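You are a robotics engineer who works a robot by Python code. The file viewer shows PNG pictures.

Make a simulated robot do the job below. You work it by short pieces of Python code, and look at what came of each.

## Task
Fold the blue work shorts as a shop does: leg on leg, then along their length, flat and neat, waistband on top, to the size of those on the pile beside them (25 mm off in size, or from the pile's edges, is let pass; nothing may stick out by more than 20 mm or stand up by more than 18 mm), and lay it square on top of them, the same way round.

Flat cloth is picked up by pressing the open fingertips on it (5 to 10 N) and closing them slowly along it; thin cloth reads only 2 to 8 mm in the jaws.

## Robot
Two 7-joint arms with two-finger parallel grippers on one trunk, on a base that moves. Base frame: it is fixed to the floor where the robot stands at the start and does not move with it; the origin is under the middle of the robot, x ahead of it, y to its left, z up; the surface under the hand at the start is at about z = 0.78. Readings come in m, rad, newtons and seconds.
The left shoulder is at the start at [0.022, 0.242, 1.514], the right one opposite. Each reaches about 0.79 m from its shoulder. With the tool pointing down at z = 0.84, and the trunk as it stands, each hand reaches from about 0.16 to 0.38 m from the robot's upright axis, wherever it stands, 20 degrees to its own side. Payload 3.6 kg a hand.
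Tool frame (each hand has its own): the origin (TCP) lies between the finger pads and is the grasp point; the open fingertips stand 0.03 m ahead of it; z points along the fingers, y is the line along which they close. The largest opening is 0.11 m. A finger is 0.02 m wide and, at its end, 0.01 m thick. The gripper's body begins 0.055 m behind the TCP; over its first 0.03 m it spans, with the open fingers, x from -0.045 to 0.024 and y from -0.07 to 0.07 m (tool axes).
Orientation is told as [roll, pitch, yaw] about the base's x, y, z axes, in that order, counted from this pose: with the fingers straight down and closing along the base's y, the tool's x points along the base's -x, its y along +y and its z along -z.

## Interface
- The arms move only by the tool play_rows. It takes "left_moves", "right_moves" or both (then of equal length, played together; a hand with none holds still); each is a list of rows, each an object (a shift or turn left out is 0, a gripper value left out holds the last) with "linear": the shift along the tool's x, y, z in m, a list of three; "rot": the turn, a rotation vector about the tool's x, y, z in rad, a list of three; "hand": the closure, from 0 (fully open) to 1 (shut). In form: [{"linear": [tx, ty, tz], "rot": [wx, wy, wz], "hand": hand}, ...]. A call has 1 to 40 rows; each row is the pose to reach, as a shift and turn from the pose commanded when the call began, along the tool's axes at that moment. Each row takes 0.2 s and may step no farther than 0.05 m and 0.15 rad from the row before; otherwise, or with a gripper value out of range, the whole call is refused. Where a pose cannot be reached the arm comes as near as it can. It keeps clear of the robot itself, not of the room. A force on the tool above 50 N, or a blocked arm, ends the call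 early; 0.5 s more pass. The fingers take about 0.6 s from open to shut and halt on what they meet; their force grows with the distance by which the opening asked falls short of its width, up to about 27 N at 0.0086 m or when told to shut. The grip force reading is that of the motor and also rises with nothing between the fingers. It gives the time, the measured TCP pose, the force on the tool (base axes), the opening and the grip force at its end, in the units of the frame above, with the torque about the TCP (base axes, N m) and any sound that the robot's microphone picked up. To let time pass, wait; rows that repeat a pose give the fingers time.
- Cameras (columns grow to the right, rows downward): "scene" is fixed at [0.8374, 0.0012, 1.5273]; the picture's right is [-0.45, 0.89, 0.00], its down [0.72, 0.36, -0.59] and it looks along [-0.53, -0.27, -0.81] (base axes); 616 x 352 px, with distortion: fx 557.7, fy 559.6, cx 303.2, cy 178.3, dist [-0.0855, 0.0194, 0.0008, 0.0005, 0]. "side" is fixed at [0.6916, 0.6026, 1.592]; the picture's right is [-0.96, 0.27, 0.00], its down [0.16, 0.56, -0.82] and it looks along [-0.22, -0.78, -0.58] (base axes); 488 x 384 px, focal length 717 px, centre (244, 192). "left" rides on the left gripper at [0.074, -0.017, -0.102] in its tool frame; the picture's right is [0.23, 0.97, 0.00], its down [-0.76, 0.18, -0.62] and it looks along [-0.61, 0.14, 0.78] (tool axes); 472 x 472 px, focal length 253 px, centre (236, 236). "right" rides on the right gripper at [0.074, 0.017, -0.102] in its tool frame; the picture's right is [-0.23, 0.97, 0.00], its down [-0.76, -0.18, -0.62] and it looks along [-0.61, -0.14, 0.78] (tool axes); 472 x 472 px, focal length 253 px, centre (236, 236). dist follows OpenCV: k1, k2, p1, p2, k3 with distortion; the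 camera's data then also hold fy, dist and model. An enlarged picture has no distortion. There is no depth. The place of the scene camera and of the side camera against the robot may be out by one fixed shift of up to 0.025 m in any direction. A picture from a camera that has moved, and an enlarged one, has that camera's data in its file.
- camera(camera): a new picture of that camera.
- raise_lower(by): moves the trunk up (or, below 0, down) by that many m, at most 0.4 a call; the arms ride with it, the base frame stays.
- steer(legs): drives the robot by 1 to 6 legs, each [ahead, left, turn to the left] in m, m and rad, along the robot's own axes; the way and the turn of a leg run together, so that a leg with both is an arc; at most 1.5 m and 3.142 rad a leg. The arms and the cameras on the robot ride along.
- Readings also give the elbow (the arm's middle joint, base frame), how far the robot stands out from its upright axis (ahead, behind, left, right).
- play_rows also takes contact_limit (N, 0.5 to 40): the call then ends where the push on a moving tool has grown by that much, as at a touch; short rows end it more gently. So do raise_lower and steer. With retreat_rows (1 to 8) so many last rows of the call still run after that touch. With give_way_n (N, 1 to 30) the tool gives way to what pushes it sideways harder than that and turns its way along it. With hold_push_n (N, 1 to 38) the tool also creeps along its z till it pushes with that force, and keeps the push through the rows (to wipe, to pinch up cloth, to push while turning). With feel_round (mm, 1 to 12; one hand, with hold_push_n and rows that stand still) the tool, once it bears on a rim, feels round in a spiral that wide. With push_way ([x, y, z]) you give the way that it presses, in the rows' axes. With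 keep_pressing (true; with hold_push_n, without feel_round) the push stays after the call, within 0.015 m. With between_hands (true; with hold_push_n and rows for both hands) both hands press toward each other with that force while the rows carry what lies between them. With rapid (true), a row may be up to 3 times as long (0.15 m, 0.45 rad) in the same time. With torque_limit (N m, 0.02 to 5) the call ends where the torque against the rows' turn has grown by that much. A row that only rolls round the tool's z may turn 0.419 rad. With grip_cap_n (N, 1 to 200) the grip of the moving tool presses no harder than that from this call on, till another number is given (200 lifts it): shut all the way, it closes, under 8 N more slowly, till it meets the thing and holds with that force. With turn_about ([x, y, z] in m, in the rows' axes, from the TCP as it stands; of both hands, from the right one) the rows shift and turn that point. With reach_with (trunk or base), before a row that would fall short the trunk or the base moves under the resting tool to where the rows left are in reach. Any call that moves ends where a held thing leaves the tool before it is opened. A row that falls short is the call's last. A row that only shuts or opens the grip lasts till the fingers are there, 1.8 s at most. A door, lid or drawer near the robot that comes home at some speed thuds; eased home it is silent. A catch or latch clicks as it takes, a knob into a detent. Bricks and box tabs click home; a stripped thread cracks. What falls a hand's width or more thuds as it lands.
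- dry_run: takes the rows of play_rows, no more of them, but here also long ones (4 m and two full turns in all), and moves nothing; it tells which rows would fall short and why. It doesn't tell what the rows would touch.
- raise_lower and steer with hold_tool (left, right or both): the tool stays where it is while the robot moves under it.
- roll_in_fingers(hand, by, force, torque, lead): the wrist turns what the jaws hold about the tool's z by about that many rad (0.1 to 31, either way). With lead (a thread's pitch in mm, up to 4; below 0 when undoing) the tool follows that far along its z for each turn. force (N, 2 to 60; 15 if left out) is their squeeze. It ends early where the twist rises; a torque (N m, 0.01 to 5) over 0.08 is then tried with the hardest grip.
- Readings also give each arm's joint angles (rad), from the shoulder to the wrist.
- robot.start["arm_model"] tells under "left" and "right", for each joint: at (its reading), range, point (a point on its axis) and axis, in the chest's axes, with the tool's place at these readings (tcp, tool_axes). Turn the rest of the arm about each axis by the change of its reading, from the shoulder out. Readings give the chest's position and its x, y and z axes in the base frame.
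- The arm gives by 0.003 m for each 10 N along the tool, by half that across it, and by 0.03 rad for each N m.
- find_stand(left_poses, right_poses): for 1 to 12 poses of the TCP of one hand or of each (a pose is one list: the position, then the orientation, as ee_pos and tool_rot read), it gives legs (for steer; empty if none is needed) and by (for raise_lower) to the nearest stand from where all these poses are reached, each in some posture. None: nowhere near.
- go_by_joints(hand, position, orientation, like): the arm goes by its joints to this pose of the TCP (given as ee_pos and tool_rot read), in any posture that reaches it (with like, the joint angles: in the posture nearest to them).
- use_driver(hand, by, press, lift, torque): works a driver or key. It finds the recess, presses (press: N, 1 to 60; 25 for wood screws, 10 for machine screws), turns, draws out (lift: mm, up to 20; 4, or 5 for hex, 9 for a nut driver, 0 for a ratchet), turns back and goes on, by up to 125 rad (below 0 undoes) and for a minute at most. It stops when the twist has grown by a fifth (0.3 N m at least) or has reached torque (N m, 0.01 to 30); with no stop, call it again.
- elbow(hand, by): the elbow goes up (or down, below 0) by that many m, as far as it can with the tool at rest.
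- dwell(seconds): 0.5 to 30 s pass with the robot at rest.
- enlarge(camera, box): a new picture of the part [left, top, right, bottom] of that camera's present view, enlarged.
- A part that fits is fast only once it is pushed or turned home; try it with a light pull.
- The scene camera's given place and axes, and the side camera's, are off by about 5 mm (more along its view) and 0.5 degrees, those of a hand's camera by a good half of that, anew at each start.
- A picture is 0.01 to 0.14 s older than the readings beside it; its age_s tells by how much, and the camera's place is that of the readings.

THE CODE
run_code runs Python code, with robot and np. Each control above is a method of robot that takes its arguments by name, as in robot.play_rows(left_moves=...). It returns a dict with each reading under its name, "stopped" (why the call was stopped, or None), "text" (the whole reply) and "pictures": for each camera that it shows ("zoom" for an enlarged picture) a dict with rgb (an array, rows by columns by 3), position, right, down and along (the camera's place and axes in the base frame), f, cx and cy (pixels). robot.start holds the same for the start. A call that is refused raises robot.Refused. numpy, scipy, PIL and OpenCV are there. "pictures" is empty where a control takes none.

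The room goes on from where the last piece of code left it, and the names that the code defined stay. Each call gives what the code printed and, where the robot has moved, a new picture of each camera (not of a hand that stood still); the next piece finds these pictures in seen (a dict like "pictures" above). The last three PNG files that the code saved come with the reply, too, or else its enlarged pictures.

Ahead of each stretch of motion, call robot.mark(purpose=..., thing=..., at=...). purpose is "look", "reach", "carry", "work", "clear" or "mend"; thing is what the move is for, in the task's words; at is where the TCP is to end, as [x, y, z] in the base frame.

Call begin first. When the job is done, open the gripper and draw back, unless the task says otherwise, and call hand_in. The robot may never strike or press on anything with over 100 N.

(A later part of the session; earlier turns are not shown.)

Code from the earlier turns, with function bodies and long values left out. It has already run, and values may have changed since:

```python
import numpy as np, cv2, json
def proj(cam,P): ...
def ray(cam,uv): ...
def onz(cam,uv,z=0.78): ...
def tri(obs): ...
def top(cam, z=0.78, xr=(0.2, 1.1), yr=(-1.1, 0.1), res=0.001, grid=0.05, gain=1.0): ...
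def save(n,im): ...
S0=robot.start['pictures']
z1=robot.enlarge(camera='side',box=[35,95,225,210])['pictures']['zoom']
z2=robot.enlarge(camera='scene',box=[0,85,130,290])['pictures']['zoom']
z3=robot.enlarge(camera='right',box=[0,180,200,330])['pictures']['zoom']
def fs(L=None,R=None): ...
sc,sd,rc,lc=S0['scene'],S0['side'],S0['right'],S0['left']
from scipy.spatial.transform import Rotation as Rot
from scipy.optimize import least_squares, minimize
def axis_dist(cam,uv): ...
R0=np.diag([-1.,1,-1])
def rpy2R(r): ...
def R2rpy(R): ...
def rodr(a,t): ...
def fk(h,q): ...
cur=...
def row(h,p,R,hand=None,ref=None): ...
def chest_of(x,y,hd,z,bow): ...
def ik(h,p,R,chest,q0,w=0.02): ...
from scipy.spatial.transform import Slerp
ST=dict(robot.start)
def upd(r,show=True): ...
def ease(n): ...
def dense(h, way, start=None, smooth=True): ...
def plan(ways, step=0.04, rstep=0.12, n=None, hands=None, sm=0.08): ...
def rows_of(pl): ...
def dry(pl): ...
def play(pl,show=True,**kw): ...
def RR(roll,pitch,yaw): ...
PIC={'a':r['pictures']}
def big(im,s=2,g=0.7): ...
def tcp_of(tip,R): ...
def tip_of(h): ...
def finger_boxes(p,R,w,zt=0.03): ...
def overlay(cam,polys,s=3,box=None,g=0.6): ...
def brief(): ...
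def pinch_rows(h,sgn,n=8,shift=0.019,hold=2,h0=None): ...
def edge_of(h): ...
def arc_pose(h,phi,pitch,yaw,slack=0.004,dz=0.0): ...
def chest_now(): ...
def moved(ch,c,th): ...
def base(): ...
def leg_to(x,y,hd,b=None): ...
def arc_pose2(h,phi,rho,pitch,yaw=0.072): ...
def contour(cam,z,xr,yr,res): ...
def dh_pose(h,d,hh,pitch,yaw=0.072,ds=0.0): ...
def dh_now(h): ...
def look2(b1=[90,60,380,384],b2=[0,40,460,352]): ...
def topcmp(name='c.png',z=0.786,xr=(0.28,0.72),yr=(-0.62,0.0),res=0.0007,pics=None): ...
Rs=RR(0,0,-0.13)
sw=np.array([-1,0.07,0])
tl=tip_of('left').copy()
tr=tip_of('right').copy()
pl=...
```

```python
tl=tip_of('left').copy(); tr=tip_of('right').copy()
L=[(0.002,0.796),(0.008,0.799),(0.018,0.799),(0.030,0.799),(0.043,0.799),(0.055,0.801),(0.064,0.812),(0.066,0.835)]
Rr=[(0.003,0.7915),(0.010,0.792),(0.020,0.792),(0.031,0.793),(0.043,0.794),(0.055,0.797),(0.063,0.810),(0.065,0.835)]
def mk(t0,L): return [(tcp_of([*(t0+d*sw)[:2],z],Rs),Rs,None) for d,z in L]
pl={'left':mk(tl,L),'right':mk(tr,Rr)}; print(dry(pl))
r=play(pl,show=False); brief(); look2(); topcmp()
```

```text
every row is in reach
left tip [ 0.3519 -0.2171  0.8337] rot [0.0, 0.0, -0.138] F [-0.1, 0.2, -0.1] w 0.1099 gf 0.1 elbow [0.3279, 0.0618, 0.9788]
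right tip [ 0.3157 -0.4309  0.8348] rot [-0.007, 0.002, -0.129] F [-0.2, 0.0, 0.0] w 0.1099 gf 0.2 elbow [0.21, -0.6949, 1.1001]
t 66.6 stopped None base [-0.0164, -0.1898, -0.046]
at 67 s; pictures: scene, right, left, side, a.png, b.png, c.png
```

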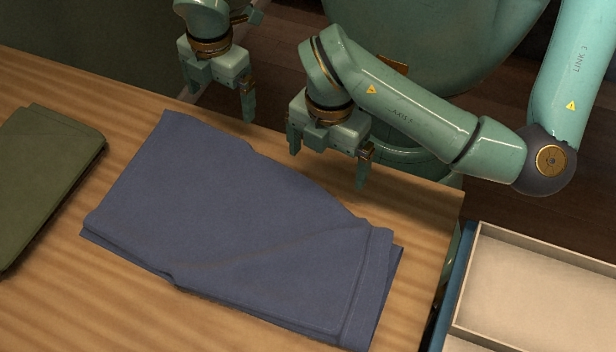

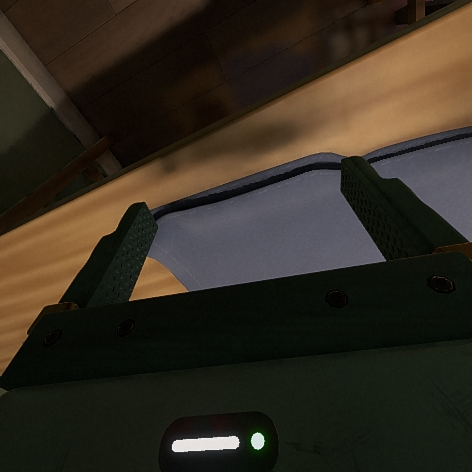

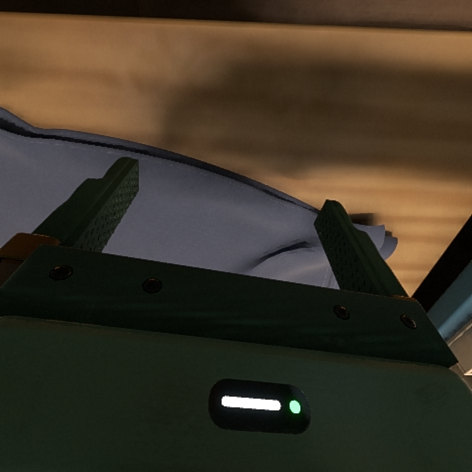

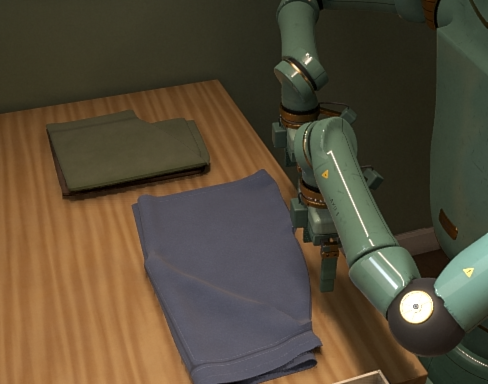

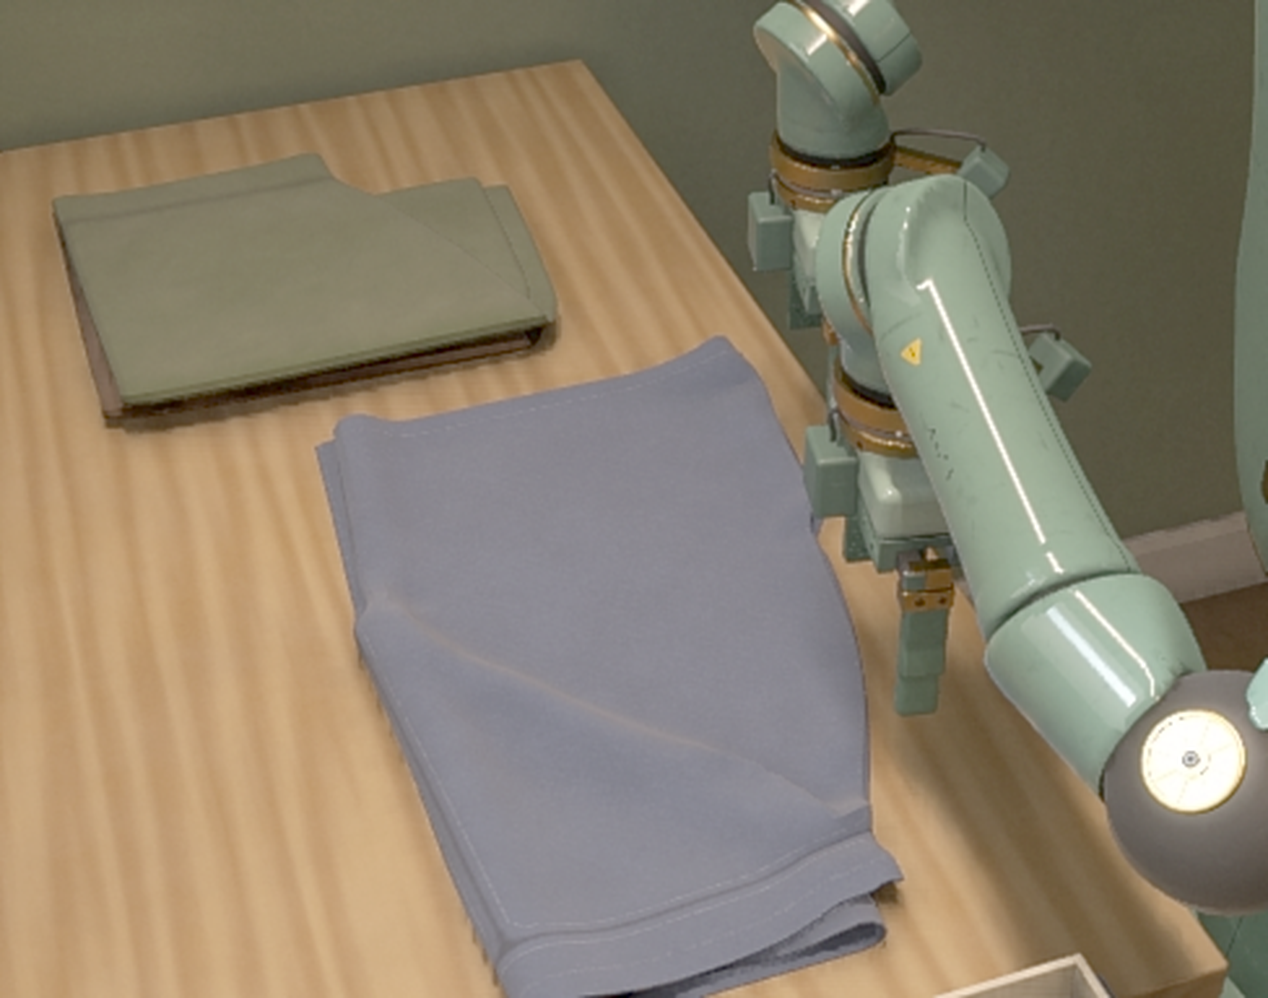

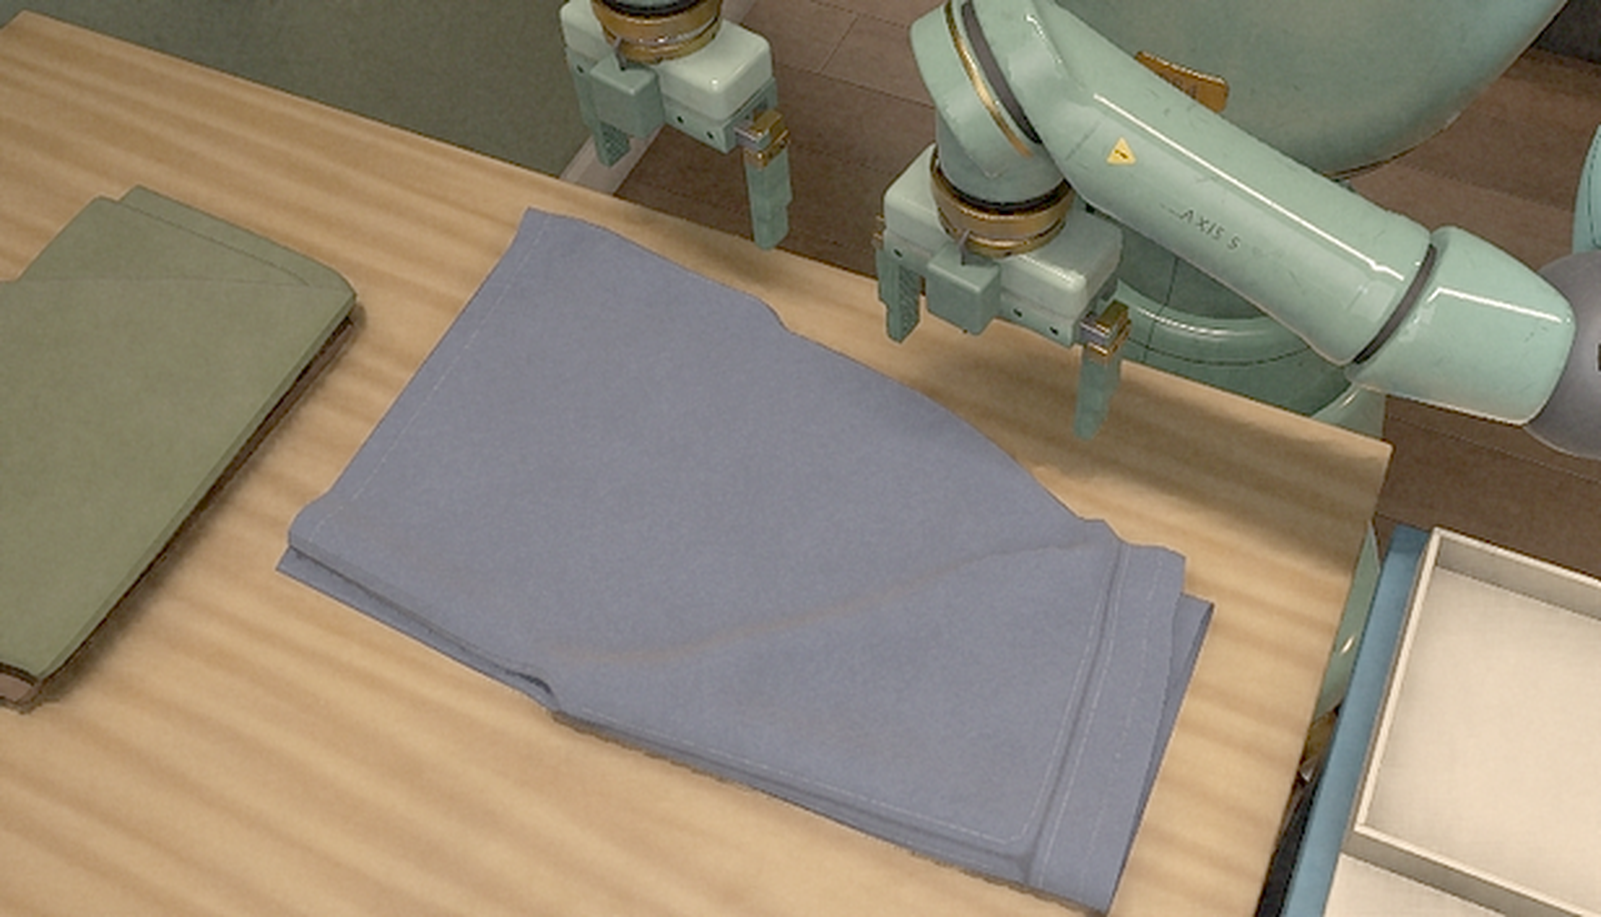

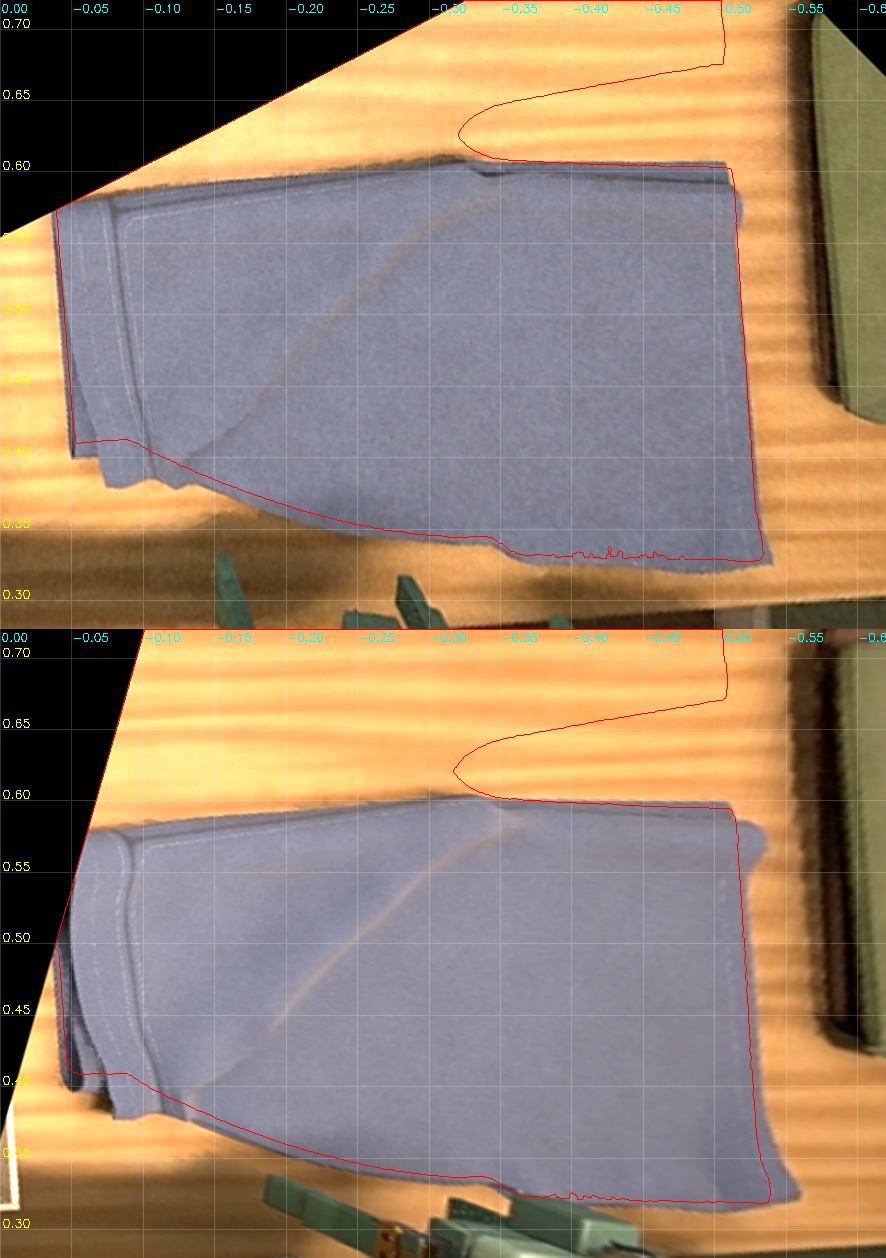

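```python
PIC['i']=dict(seen); STi=dict(ST)
CAMT={'left':np.array([0.074,-0.017,-0.102]),'right':np.array([0.074,0.017,-0.102])}
def camR(c): return np.array([c['right'],c['down'],c['along']]).T
TC={}
for h in['left','right']:
    Rt_=rpy2R(STi[h+'_tool_rot']); TC[h]=(Rt_.T@(PIC['i'][h]['position']-np.array(STi[h+'_ee_pos'])),Rt_.T@camR(PIC['i'][h]))
def tool_from_cam(h,c):
    R=camR(c)@TC[h][1].T; return c['position']-R@TC[h][0],R
sets=[(S0,0.11,0.11),(PIC['b'],0.0497,0.0493),(PIC['c'],0.0497,0.0493),(PIC['f'],0.0559,0.0559),(PIC['h'],0.11,0.11),(PIC['i'],0.11,0.11)]
def tiles(kc,fix=lambda k,c:c):
    T=[];info=[]
    for i,(P,wl,wr) in enumerate(sets):
        for h,w in(('left',wl),('right',wr)):
            p,R=tool_from_cam(h,P[h]); cam=fix(kc,P[kc])
            for j,bx in enumerate(finger_boxes(p,R,w)):
                c=proj(cam,bx.mean(0)); H,W=cam['rgb'].shape[:2]
                if not(14<c[0]<W-14 and 14<c[1]<H-14): continue
                s=7; x0,y0=int(c[0])-14,int(c[1])-14
                t=big(cam['rgb'][y0:y0+28,x0:x0+28],s,0.55).copy()
                uv=(proj(cam,bx)-[x0,y0])*s
                cv2.polylines(t,[np.round(uv).astype(np.int32)],True,(255,0,0),1,cv2.LINE_AA)
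                cv2.putText(t,str(len(T)),(3,14),0,0.5,(255,255,0),1); T.append(t); info.append((bx.mean(0),c))
    while len(T)%6: T.append(np.zeros_like(T[0]))
    return np.vstack([np.hstack(T[i:i+6]) for i in range(0,len(T),6)]),info
a,infS=tiles('scene'); b,infD=tiles('side'); save('a.png',a); save('b.png',b)
```

```text
at 67 s; pictures: a.png, b.png
```

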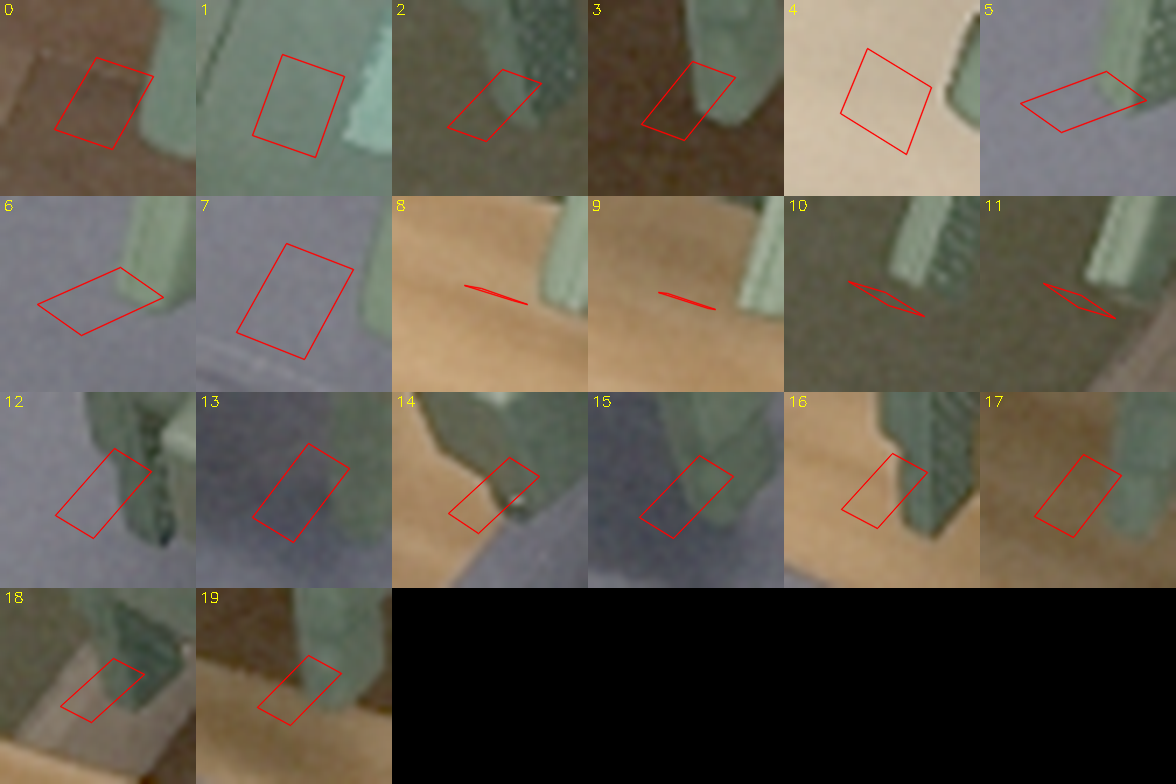

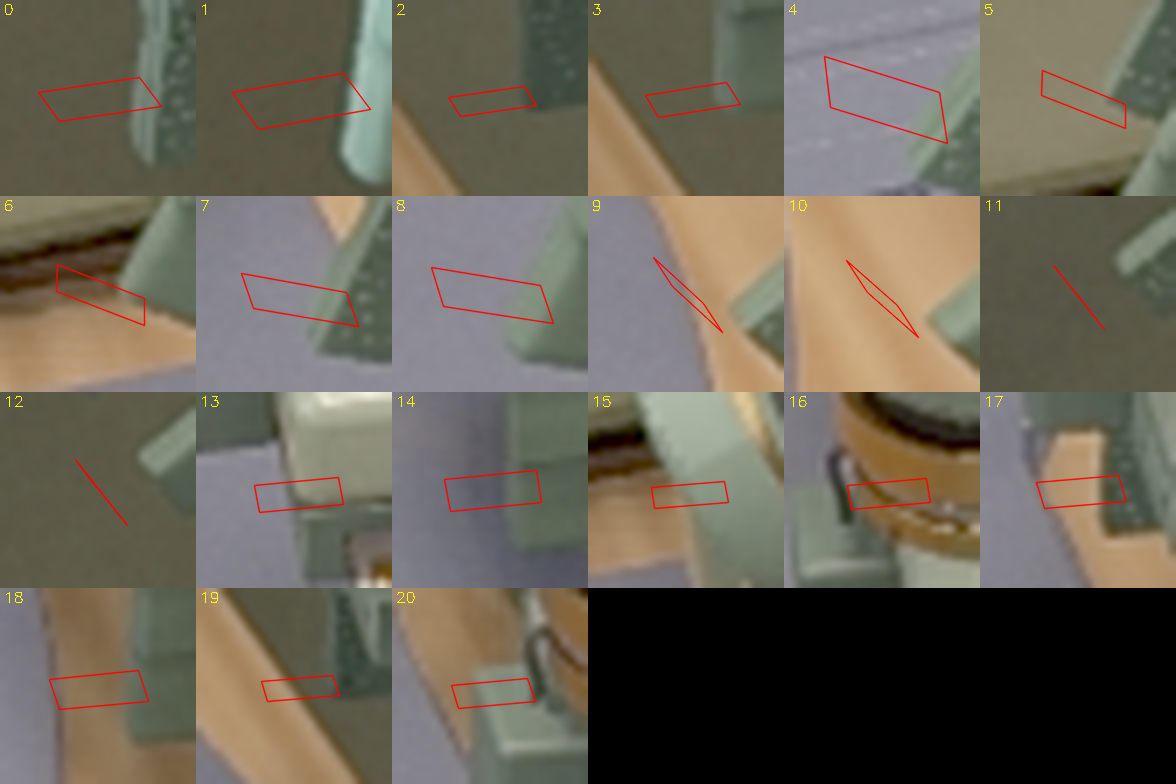

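```python
obsS={2:('r',7.1,-2),3:('r',7.5,-2.1),5:('r',9.7,-2.7),6:('r',10.8,-2.7),10:('r',5.4,-2),11:('r',6.1,-2),14:('r',6.3,-1.4),15:('r',7,-1.1),18:('r',6,-1.4),19:('r',6.4,-1.7),
 0:('l',11.9,1.1),8:('l',10.8,1.6),9:('l',11.5,1.4),12:('l',10,1.4),16:('l',7.7,1.7),17:('l',8.9,1.4)}
obsD={2:('r',9.1,-.7),3:('r',9,-.4),5:('r',9.4,1.4),6:('r',9.3,0),11:('r',9.4,0),12:('r',9.4,0),19:('r',9.6,-.4),
 0:('l',12.9,6.1),1:('l',14,8),7:('l',9.1,6.3),8:('l',11,7.7),9:('l',11,7.4),14:('l',9.4,5.6),17:('l',8.4,4),18:('l',10.7,5.1)}
def adj(c,d):
    c=dict(c); Rm=Rot.from_rotvec(d[3:]).as_matrix(); c['position']=np.array(c['position'])+d[:3]
    for k in['right','down','along']: c[k]=Rm@np.array(c[k])
    return c
stat=[((507/3,888/3),(407/3,810/3),0.783),((231/3,696/3),(397/3,609/3),0.783),((151/3,807/3),(287/3,631/3),0.783),((1395/3,576/3),(1281/3,1119/3),0.781),((503/3,326/3),(809/3,519/3),0.785)]
def resf(x):
    dS,dD,oL,oR=x[:6],x[6:12],x[12:15],x[15:18]; r=[]
    for cam,d,obs,inf in((sc,dS,obsS,infS),(sd,dD,obsD,infD)):
        c=adj(cam,d)
        for i,(h,du,dv) in obs.items():
            P,uv=inf[i]; r+=list((proj(c,P+(oL if h=='l' else oR))-(uv+[du,dv]))/1.0)
    for u1,u2,z in stat:
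        r+=list((onz(adj(sc,dS),u1,z)-onz(adj(sd,dD),u2,z))[:2]/0.002)
    r+=list((dS[:3]+dD[:3])/2/0.015)+list((dS[:3]-dD[:3])/0.007)+list(dS[3:]/0.007)+list(dD[3:]/0.007)+list(oL/0.003)+list(oR/0.003)
    return np.array(r)
sol=least_squares(resf,np.zeros(18),x_scale=0.01); X=sol.x; print(X.round(4).reshape(-1,3),np.sqrt(np.mean(sol.fun**2)))
DEL={'scene':X[:6],'side':X[6:12]}; OFF={'left':X[12:15],'right':X[15:18]}
def fix(k,c):
    if k in DEL: return adj(c,DEL[k])
    return adj(c,np.r_[OFF[k],0,0,0])
for u1,u2,z in stat: print(onz(fix('scene',sc),u1,z).round(4),onz(fix('side',sd),u2,z).round(4))
pp={'hem_low':[('scene',z2,(162/2,62/2)),('side',z1,(819/2,219/2)),('right',z3,(34/2,307/2))],
'hem_up':[('scene',z2,(118/2,74/2)),('side',z1,(768/2,207/2)),('right',z3,(45/2,367/2))],
'waist_near':[('side',z1,(500/2,166/2)),('right',z3,(119/2,605/2))],
'fold_near':[('scene',z2,(418/2,188/2)),('side',z1,(882/2,437/2)),('right',z3,(577/2,243/2))],
'fold_far':[('scene',z2,(45/2,643/2)),('side',z1,(175/2,580/2))],
'brown_far':[('scene',z2,(22/2,672/2)),('side',z1,(142/2,604/2))]}
for k,o in pp.items():
    p,e=tri([(fix(n,c),uv) for n,c,uv in o]); print(k,p.round(4),np.round(e,4))
ims=[top(fix(k,S0[k]),z=0.813,xr=(0.38,0.8),yr=(-0.9,-0.5),res=0.0007,grid=0.02,gain=1.9) for k in['side','scene']]
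ims2=[top(fix('right',P['right']),z=0.813,xr=(0.38,0.8),yr=(-0.9,-0.5),res=0.0007,grid=0.02,gain=1.9) for P in[S0,PIC['b']]]
save('a.png',np.vstack([np.hstack(ims),np.hstack(ims2)]))
ims=[top(fix(k,PIC['i'][k]),z=0.79,xr=(0.29,0.67),yr=(-0.6,0.0),res=0.0006,grid=0.02,gain=1.7) for k in['scene','side']]
save('b.png',np.vstack(ims))
```

```text
[[ 0.0088 -0.0131 -0.0015]
 [ 0.0004  0.0025 -0.0047]
 [ 0.0072 -0.0168  0.0006]
 [ 0.0048 -0.001   0.0038]
 [ 0.0007  0.0024 -0.0024]
 [-0.001  -0.0018  0.0014]] 0.5303386904041018
[ 0.6312 -0.3343  0.783 ] [ 0.6309 -0.3342  0.783 ]
[ 0.6081 -0.5253  0.783 ] [ 0.6084 -0.5248  0.783 ]
[ 0.6775 -0.5196  0.783 ] [ 0.678  -0.5202  0.783 ]
[ 0.2615 -0.0058  0.781 ] [ 0.2606 -0.004   0.781 ]
[ 0.328  -0.5462  0.785 ] [ 0.328 -0.549  0.785]
hem_low [ 0.4355 -0.7681  0.8023] [0.0011 0.0019 0.0014]
hem_up [ 0.4551 -0.7783  0.806 ] [0.0007 0.0018 0.0015]
waist_near [ 0.5602 -0.8365  0.8097] [0.0003 0.0003]
fold_near [ 0.4493 -0.584   0.8085] [0.0005 0.0004 0.0004]
fold_far [ 0.7203 -0.5694  0.8028] [0.0002 0.0002]
brown_far [ 0.7331 -0.5789  0.7882] [0.0009 0.0009]
at 67 s; pictures: a.png, b.png
```

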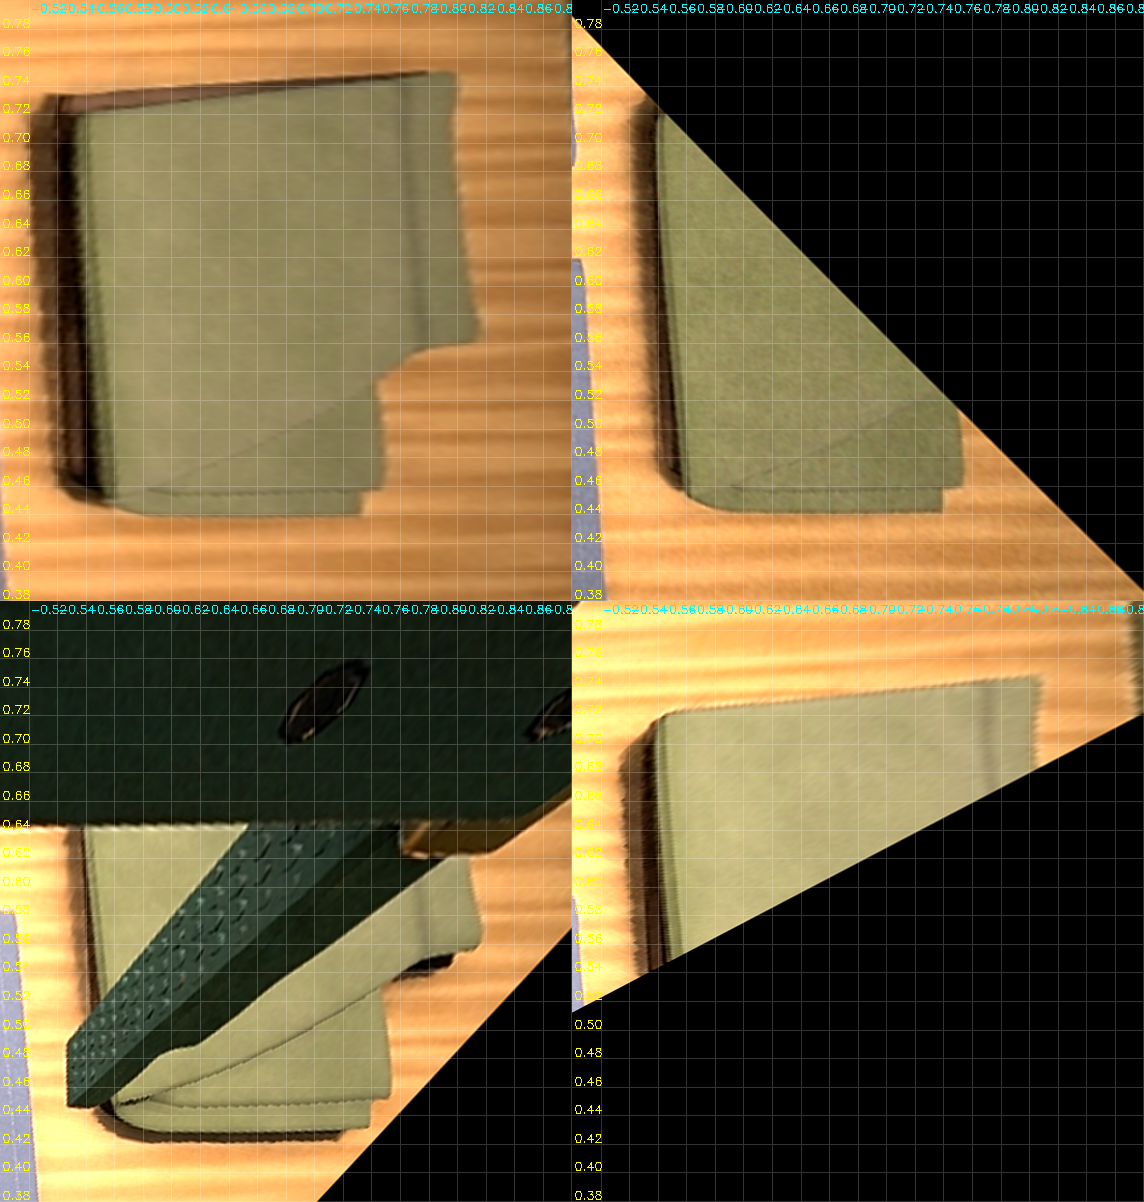

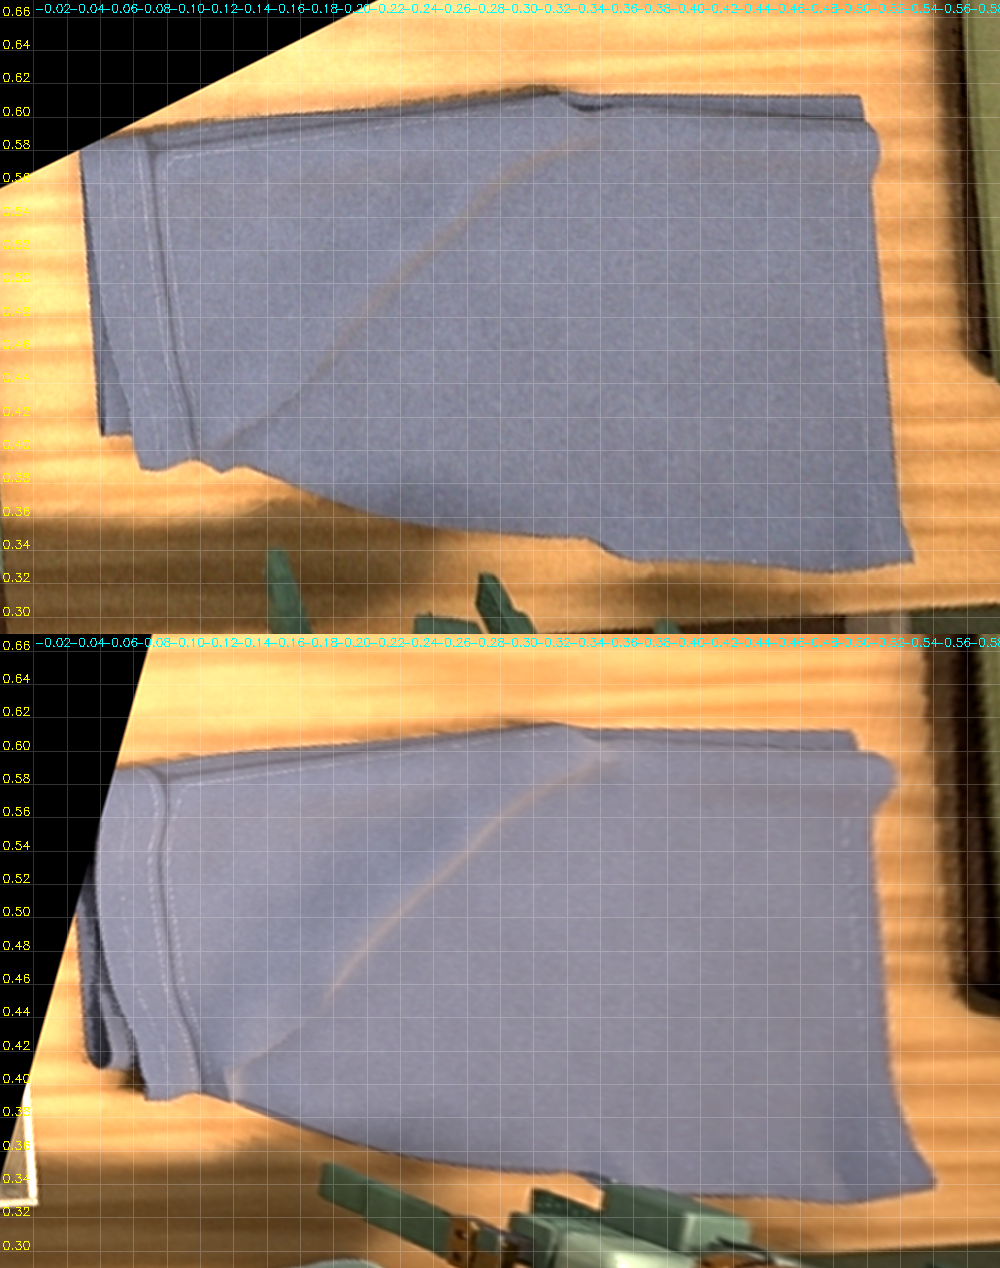

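```python
def RM(roll,pitch,yaw=0.074): return Rot.from_euler('z',yaw).as_matrix()@Rot.from_euler('x',roll).as_matrix()@Rot.from_euler('y',pitch).as_matrix()@R0
PIT={'left':-0.45,'right':0.0}
def ch_at(b):
    c,Rc=chest_now(); b0=base(); Rz=Rot.from_euler('z',b[2]-b0[2]).as_matrix()
    return np.r_[b[:2],0]+Rz@(c-np.r_[b0[:2],0]),Rz@Rc
def ride(p,R,b_from,b_to):
    Rz=Rot.from_euler('z',b_to[2]-b_from[2]).as_matrix()
    return np.r_[b_to[:2],0]+Rz@(np.array(p)-np.r_[b_from[:2],0]),Rz@R
def simulate(seq,qs=None,verbose=True):
    qs=qs or {h:np.array(ST[h+'_joint angles']) for h in['left','right']}
    prev=None
    for name,b,poses in seq:
        b=np.array(b,float)
        for h in poses:
            p,R=poses[h]
            if prev is None: steps=[(b,p,R)]
            else:
                b0,P0=prev; sl=Slerp([0,1],Rot.from_matrix([P0[h][1],R]))
                steps=[(b0+(b-b0)*t,P0[h][0]+(p-P0[h][0])*t,sl(t).as_matrix()) for t in np.linspace(0,1,7)[1:]]
            em=0;ymin=9;zmin=9
            for bb,pp_,RR_ in steps:
                ch=ch_at(bb); qs[h],e,el=ik(h,pp_,RR_,ch,qs[h]); em=max(em,e); ymin=min(ymin,el[1]); zmin=min(zmin,el[2])
            Pj=fk(h,qs[h])[2]
            if verbose: print(f'{name:6s}{h:6s}err {em:.4f} dist {np.linalg.norm(Pj[5]-Pj[1]):.3f} elbow {el.round(2)} ymin {ymin:.2f} zmin {zmin:.2f} wrist(chest) {Pj[5].round(2)} q {qs[h].round(2)}')
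        prev=(b,poses)
    return qs
def two(tn,tf,roll,pit=PIT):
    out={}
    for h,t in(('left',tn),('right',tf)):
        R=RM(roll,pit[h]); out[h]=(tcp_of(np.array(t)-OFF[h],R),R)
    return out
A1=np.array([-0.005,-0.18,0.38]); B1=np.array([0.04,-0.48,0.14])
K0=two([0.445,-0.095,0.79],[0.57,-0.085,0.79],-0.07); Kh=two([0.445,-0.095,0.85],[0.57,-0.085,0.85],-0.07)
K1=two([0.46,-0.31,0.99],[0.585,-0.30,0.99],0.0); K2=two([0.473,-0.49,0.82],[0.598,-0.48,0.82],0.6)
pre={h:ride(*Kh[h],A1,base()) for h in Kh}
P2={'left':-0.3,'right':-0.2}
seq=[('now',base(),dict(cur)),('pre',base(),pre),('hover',A1,Kh),('K0',A1,K0),('K1',A1,K1),('K1B',B1,K1),('K2',B1,K2),
('G',B1,two([0.385,-0.36,0.80],[0.59,-0.345,0.80],-0.15,P2)),('up',B1,two([0.40,-0.58,1.08],[0.605,-0.565,1.08],-0.3,P2)),
('over',B1,two([0.51,-0.80,1.06],[0.715,-0.79,1.06],-0.5,P2)),('down',B1,two([0.495,-0.615,0.83],[0.70,-0.60,0.83],-0.15,P2))]
_=simulate(seq)
lift={h:(cur[h][0]+[0.02,0,0.03],cur[h][1]) for h in cur}
pl=plan({h:[pre[h]] for h in pre},hands={'left':0.45,'right':0.45}); print(len(pl['left']),dry(pl))
print({h:pre[h][0].round(3) for h in pre})
```

```text
now   left  err 0.0000 dist 0.400 elbow [0.33 0.06 0.98] ymin 0.06 zmin 0.98 wrist(chest) [ 0.32 -0.01 -0.07] q [ 1.06  0.16 -1.28  1.89  1.89 -2.43  2.36]
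now   right err 0.0000 dist 0.284 elbow [ 0.21 -0.7   1.1 ] ymin -0.70 zmin 1.10 wrist(chest) [ 0.3  -0.23 -0.07] q [ 1.35  1.05 -1.6   2.36  1.72 -1.76  1.96]
pre   left  err 0.0001 dist 0.420 elbow [0.3  0.02 0.95] ymin 0.02 zmin 0.95 wrist(chest) [ 0.31 -0.05 -0.07] q [ 0.94  0.01 -1.2   1.79  1.15 -2.13  1.8 ]
pre   right err 0.0001 dist 0.519 elbow [ 0.35 -0.53  1.1 ] ymin -0.67 zmin 1.10 wrist(chest) [ 0.52 -0.11 -0.02] q [ 1.51  0.35 -1.53  1.26  1.95 -1.87  1.82]
hover left  err 0.0001 dist 0.420 elbow [0.2  0.14 0.95] ymin 0.04 zmin 0.95 wrist(chest) [ 0.31 -0.05 -0.07] q [ 0.94  0.01 -1.2   1.79  1.15 -2.13  1.8 ]
hover right err 0.0001 dist 0.519 elbow [ 0.46 -0.34  1.1 ] ymin -0.50 zmin 1.10 wrist(chest) [ 0.52 -0.11 -0.02] q [ 1.51  0.35 -1.53  1.26  1.95 -1.87  1.82]
K0    left  err 0.0000 dist 0.441 elbow [0.19 0.14 0.94] ymin 0.14 zmin 0.94 wrist(chest) [ 0.32 -0.05 -0.13] q [ 0.89  0.04 -1.28  1.7   0.96 -1.89  1.68]
K0    right err 0.0000 dist 0.534 elbow [ 0.45 -0.33  1.07] ymin -0.33 zmin 1.07 wrist(chest) [ 0.53 -0.11 -0.08] q [ 1.4   0.31 -1.53  1.16  1.81 -1.75  1.72]
K1    left  err 0.0805 dist 0.483 elbow [0.29 0.05 1.24] ymin 0.03 zmin 0.95 wrist(chest) [ 0.25 -0.18  0.06] q [ 1.76 -0.36 -1.51  1.48  1.68 -1.76  2.08]
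K1    right err 0.0001 dist 0.434 elbow [ 0.43 -0.54  1.17] ymin -0.54 zmin 1.09 wrist(chest) [ 0.43 -0.33  0.11] q [ 1.74  1.03 -1.45  1.73  2.31 -2.09  1.72]
K1B   left  err 0.0317 dist 0.292 elbow [ 0.34 -0.03  1.16] ymin -0.03 zmin 1.16 wrist(chest) [0.27 0.11 0.07] q [ 1.69  0.61 -1.44  2.33  1.88 -2.09  2.31]
K1B   right err 0.0000 dist 0.593 elbow [ 0.42 -0.53  1.18] ymin -0.56 zmin 1.17 wrist(chest) [0.49 0.1  0.12] q [ 1.78 -0.35 -1.45  0.55  2.19 -2.04  1.65]
K2    left  err 0.0408 dist 0.486 elbow [ 0.38 -0.29  1.08] ymin -0.29 zmin 1.08 wrist(chest) [ 0.29 -0.14 -0.13] q [ 1.46 -0.25 -1.9   1.46  1.79 -2.32  2.42]
K2    right err 0.0000 dist 0.494 elbow [ 0.41 -0.81  1.02] ymin -0.81 zmin 1.02 wrist(chest) [ 0.5  -0.2  -0.09] q [ 1.16  0.56 -1.2   1.42  1.89 -1.3   1.09]
G     left  err 0.0000 dist 0.299 elbow [ 0.31 -0.05  1.03] ymin -0.29 zmin 1.03 wrist(chest) [ 0.25  0.1  -0.12] q [ 1.24  0.58 -1.72  2.3   1.2  -1.74  2.28]
G     right err 0.0000 dist 0.573 elbow [ 0.42 -0.57  1.07] ymin -0.79 zmin 1.03 wrist(chest) [ 0.48  0.09 -0.08] q [ 1.41 -0.22 -1.61  0.83  1.6  -1.73  1.7 ]
up    left  err 0.0001 dist 0.402 elbow [ 0.4  -0.25  1.22] ymin -0.25 zmin 1.05 wrist(chest) [ 0.2  -0.09  0.15] q [ 1.88 -0.13 -1.29  1.88  2.04 -1.98  2.63]
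up    right err 0.0001 dist 0.465 elbow [ 0.45 -0.77  1.25] ymin -0.77 zmin 1.09 wrist(chest) [ 0.42 -0.1   0.19] q [ 2.02  0.44 -1.59  1.58  2.42 -2.38  2.02]
over  left  err 0.1006 dist 0.529 elbow [ 0.36 -0.33  1.28] ymin -0.33 zmin 1.19 wrist(chest) [ 0.31 -0.18  0.12] q [ 1.92 -0.37 -1.53  1.2   1.7  -1.22  2.13]
over  right err 0.0001 dist 0.516 elbow [ 0.43 -0.85  1.18] ymin -0.85 zmin 1.18 wrist(chest) [ 0.51 -0.3   0.16] q [ 1.76  0.71 -1.35  1.28  1.9  -2.43  1.36]
down  left  err 0.1079 dist 0.514 elbow [ 0.38 -0.31  1.09] ymin -0.33 zmin 1.09 wrist(chest) [ 0.32 -0.17 -0.08] q [ 1.48 -0.32 -1.75  1.29  1.5  -1.52  2.12]
down  right err 0.0001 dist 0.533 elbow [ 0.44 -0.77  1.06] ymin -0.84 zmin 1.06 wrist(chest) [ 0.55 -0.18 -0.04] q [ 1.35  0.42 -1.3   1.17  1.52 -1.8   1.33]
8 every row is in reach
{'left': array([ 0.415, -0.294,  0.879]), 'right': array([ 0.549, -0.338,  0.878])}
at 67 s; pictures: scene, side
```

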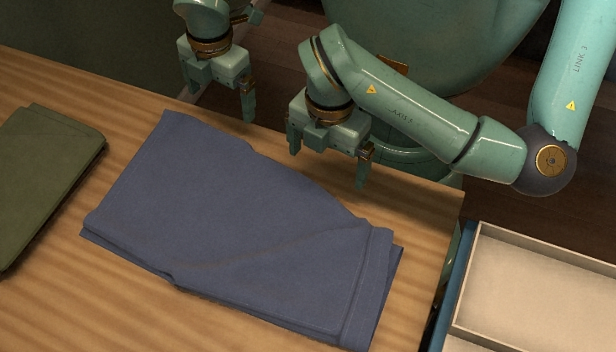

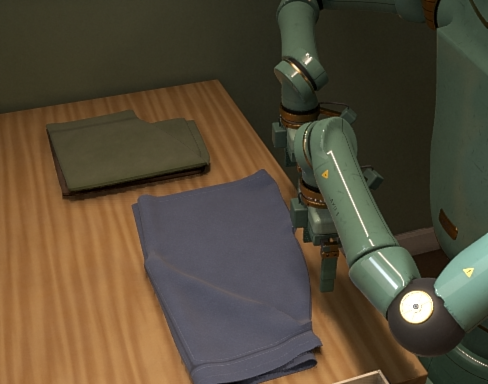

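```python
PSI=np.linspace(0,2*np.pi,48,endpoint=False)
def arm_margin(h,B,W,Z,ch0):
    # B: N x 3 stands; W wrist, Z tool axis (world); returns margin (m-like, >0 feasible)
    c,Rc=ch0; side=1 if h=='left' else -1
    cs,sn=np.cos(B[:,2]),np.sin(B[:,2])
    def tob(v): return np.stack([cs*v[...,0]+sn*v[...,1],-sn*v[...,0]+cs*v[...,1],v[...,2]+0*cs],-1)
    w=(tob(W-np.c_[B[:,:2],np.zeros(len(B))])-c)@Rc; z=tob(np.broadcast_to(Z,(len(B),3)))@Rc
    S=np.array([0.0195,0.242*side,0]); d=w-S; D=np.linalg.norm(d,axis=1); n=d/D[:,None]
    m0=np.minimum(0.585-D,D-0.275)
    Dc=np.clip(D,0.25,0.595); a=(0.3134**2-0.2895**2+Dc**2)/(2*Dc); r=np.sqrt(np.maximum(0.3134**2-a*a,0))
    e1=np.cross(n,[0,0,1.]); e1/=np.linalg.norm(e1,axis=1)[:,None]; e2=np.cross(n,e1)
    E=S+a[:,None,None]*n[:,None]+r[:,None,None]*(np.cos(PSI)[None,:,None]*e1[:,None]+np.sin(PSI)[None,:,None]*e2[:,None])
    u=(E-S)/0.3134; f=w[:,None]-E; f/=np.linalg.norm(f,axis=2)[...,None]
    m=(u[...,1]*side+0.33)*0.31
    m=np.minimum(m,(np.radians(113)-np.arccos(np.clip((f*z[:,None]).sum(-1),-1,1)))*0.29)
    Eb=E@Rc.T+c; Ey=B[:,1,None]+sn[:,None]*Eb[...,0]+cs[:,None]*Eb[...,1]
    m=np.minimum(m,np.minimum(Eb[...,2]-0.9,Ey+0.9))
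    for t in(0,0.5,1):
        P=E*(1-t)+w[:,None]*t; m=np.minimum(m,np.maximum(P[...,0]-0.22,np.abs(P[...,1])-0.26))
    return np.minimum(m0,m.max(1))
def chest_rel(by):
    bow=np.interp(-by,[0,0.18,0.345,0.4],[0,0.062,0.18,0.22]); return np.array([0.35*np.sin(bow),0,1.514+by]),Rot.from_euler('y',bow).as_matrix()
xs,ys,hs=np.meshgrid(np.arange(-0.1,0.2,0.025),np.arange(-0.66,0.06,0.02),np.arange(-0.8,0.81,0.1),indexing='ij')
Bs=np.c_[xs.ravel(),ys.ravel(),hs.ravel()]
okb=(np.hypot(Bs[:,0]-0.325,Bs[:,1]+0.06)>0.315)&(Bs[:,0]<0.26-0.074*Bs[:,1]-0.115); Bs=Bs[okb]
def marg(far,tn,tf,roll,by,pn=-0.45,pf=0.0):
    near='left' if far=='right' else 'right'; out=[]
    for h,t,pt in((near,tn,pn),(far,tf,pf)):
        Z=RM(roll,pt)[:,2]; out.append(arm_margin(h,Bs,np.array(t)-0.22*Z,Z,chest_rel(by)))
    return np.minimum(*out)
def foldpt(t,roll_end=0.5,roll_top=0.1):
    y=-0.39*t; z=0.79+min(0.39*t,0.42-0.39*t)
    roll=np.interp(t,[0,0.5,1],[-0.07,roll_top,roll_end])
    return [0.445-0.074*y,-0.095+y,z],[0.57-0.074*y,-0.085+y,z],roll
Ts=np.linspace(0,1,11)
for by in[-0.345,-0.25]:
  for far in['right','left']:
    M=np.array([marg(far,*foldpt(t),by) for t in Ts])
    Gm=marg(far,[0.385,-0.36,0.80],[0.59,-0.345,0.80],-0.1,by,-0.3,-0.2); Gu=marg(far,[0.385,-0.40,1.06],[0.59,-0.385,1.06],0.0,by,-0.3,-0.2)
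    print('by',by,'far',far)
    for k in range(3,8):
        mA=M[:k+1].min(0); mB=M[k:].min(0); mBG=np.minimum(mB,np.minimum(Gm,Gu))
        print('  split',Ts[k].round(1),'A',Bs[mA.argmax()].round(2),mA.max().round(3),'B',Bs[mB.argmax()].round(2),mB.max().round(3),'B+G',Bs[mBG.argmax()].round(2),mBG.max().round(3))
    Pm=np.min([marg(far,[0.51,-0.80,1.06],[0.715,-0.79,1.06],-0.4,by,-0.3,-0.2),marg(far,[0.50,-0.70,0.95],[0.705,-0.69,0.95],-0.3,by,-0.3,-0.2),marg(far,[0.495,-0.615,0.83],[0.70,-0.60,0.83],-0.1,by,-0.3,-0.2)],0)
    print('  place',Bs[Pm.argmax()].round(2),Pm.max().round(3))
```

```text
by -0.345 far right
  split 0.3 A [ 0.07 -0.4   0.8 ] 0.048 B [ 0.1  -0.62  0.7 ] -0.019 B+G [ 0.1  -0.62  0.7 ] -0.019
  split 0.4 A [ 0.07 -0.42  0.8 ] 0.025 B [ 0.1  -0.64  0.7 ] -0.002 B+G [ 0.1  -0.64  0.7 ] -0.002
  split 0.5 A [ 0.05 -0.38  0.6 ] 0.003 B [ 0.1  -0.64  0.6 ] 0.011 B+G [ 0.1  -0.66  0.7 ] 0.011
  split 0.6 A [ 0.05 -0.34  0.4 ] -0.017 B [ 0.07 -0.66  0.6 ] 0.033 B+G [ 0.1  -0.66  0.6 ] 0.021
  split 0.7 A [ 0.07 -0.38  0.4 ] -0.032 B [ 0.07 -0.66  0.5 ] 0.051 B+G [ 0.1  -0.66  0.6 ] 0.021
  place [ 0.12 -0.54 -0.2 ] 0.031
by -0.345 far left
  split 0.3 A [ 0.02  0.04 -0.6 ] 0.05 B [ 0.07 -0.26 -0.5 ] -0.042 B+G [ 0.07 -0.26 -0.5 ] -0.042
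  split 0.4 A [ 0.02  0.04 -0.7 ] 0.039 B [ 0.07 -0.34 -0.3 ] -0.027 B+G [ 0.05 -0.32 -0.4 ] -0.031
  split 0.5 A [ 0.02 -0.16 -0.2 ] 0.016 B [ 0.05 -0.28 -0.6 ] -0.012 B+G [ 0.05 -0.28 -0.6 ] -0.012
  split 0.6 A [ 0.02 -0.18 -0.2 ] -0.007 B [ 0.07 -0.26 -0.7 ] 0.01 B+G [ 0.05 -0.24 -0.8 ] 0.002
  split 0.7 A [ 0.02 -0.18 -0.3 ] -0.032 B [ 0.07 -0.26 -0.8 ] 0.038 B+G [ 0.05 -0.24 -0.8 ] 0.002
  place [ 0.15 -0.38 -0.8 ] 0.048
by -0.25 far right
  split 0.3 A [ 0.1  -0.36  0.8 ] 0.034 B [ 0.12 -0.54  0.5 ] -0.024 B+G [ 0.12 -0.62  0.8 ] -0.025
  split 0.4 A [ 0.1  -0.38  0.8 ] 0.014 B [ 0.12 -0.66  0.8 ] -0.007 B+G [ 0.12 -0.66  0.8 ] -0.007
  split 0.5 A [ 0.1 -0.4  0.8] -0.007 B [ 0.12 -0.66  0.7 ] 0.013 B+G [ 0.1  -0.64  0.7 ] 0.005
  split 0.6 A [ 0.1  -0.32  0.4 ] -0.023 B [ 0.1  -0.62  0.5 ] 0.03 B+G [ 0.1  -0.64  0.7 ] 0.005
  split 0.7 A [ 0.12 -0.32  0.3 ] -0.039 B [ 0.1  -0.64  0.5 ] 0.046 B+G [ 0.1  -0.64  0.7 ] 0.005
  place [ 0.15 -0.64  0.1 ] 0.02
by -0.25 far left
  split 0.3 A [ 0.07 -0.26  0.2 ] 0.03 B [ 0.12 -0.36 -0.2 ] -0.049 B+G [ 0.1  -0.32 -0.4 ] -0.049
  split 0.4 A [ 0.05 -0.24  0.1 ] 0.014 B [ 0.12 -0.42 -0.1 ] -0.034 B+G [ 0.1  -0.34 -0.4 ] -0.035
  split 0.5 A [ 0.05 -0.22 -0.  ] 0.003 B [ 0.1 -0.3 -0.6] -0.023 B+G [ 0.07 -0.28 -0.7 ] -0.025
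  split 0.6 A [ 0.02 -0.16 -0.3 ] -0.022 B [ 0.1 -0.3 -0.7] 0.002 B+G [ 0.05 -0.38 -0.5 ] -0.016
  split 0.7 A [ 0.05 -0.24 -0.1 ] -0.042 B [ 0.1 -0.3 -0.8] 0.026 B+G [ 0.05 -0.32 -0.7 ] -0.011
  place [ 0.15 -0.42 -0.8 ] 0.065
at 67 s; pictures: none, as the robot has not moved
```

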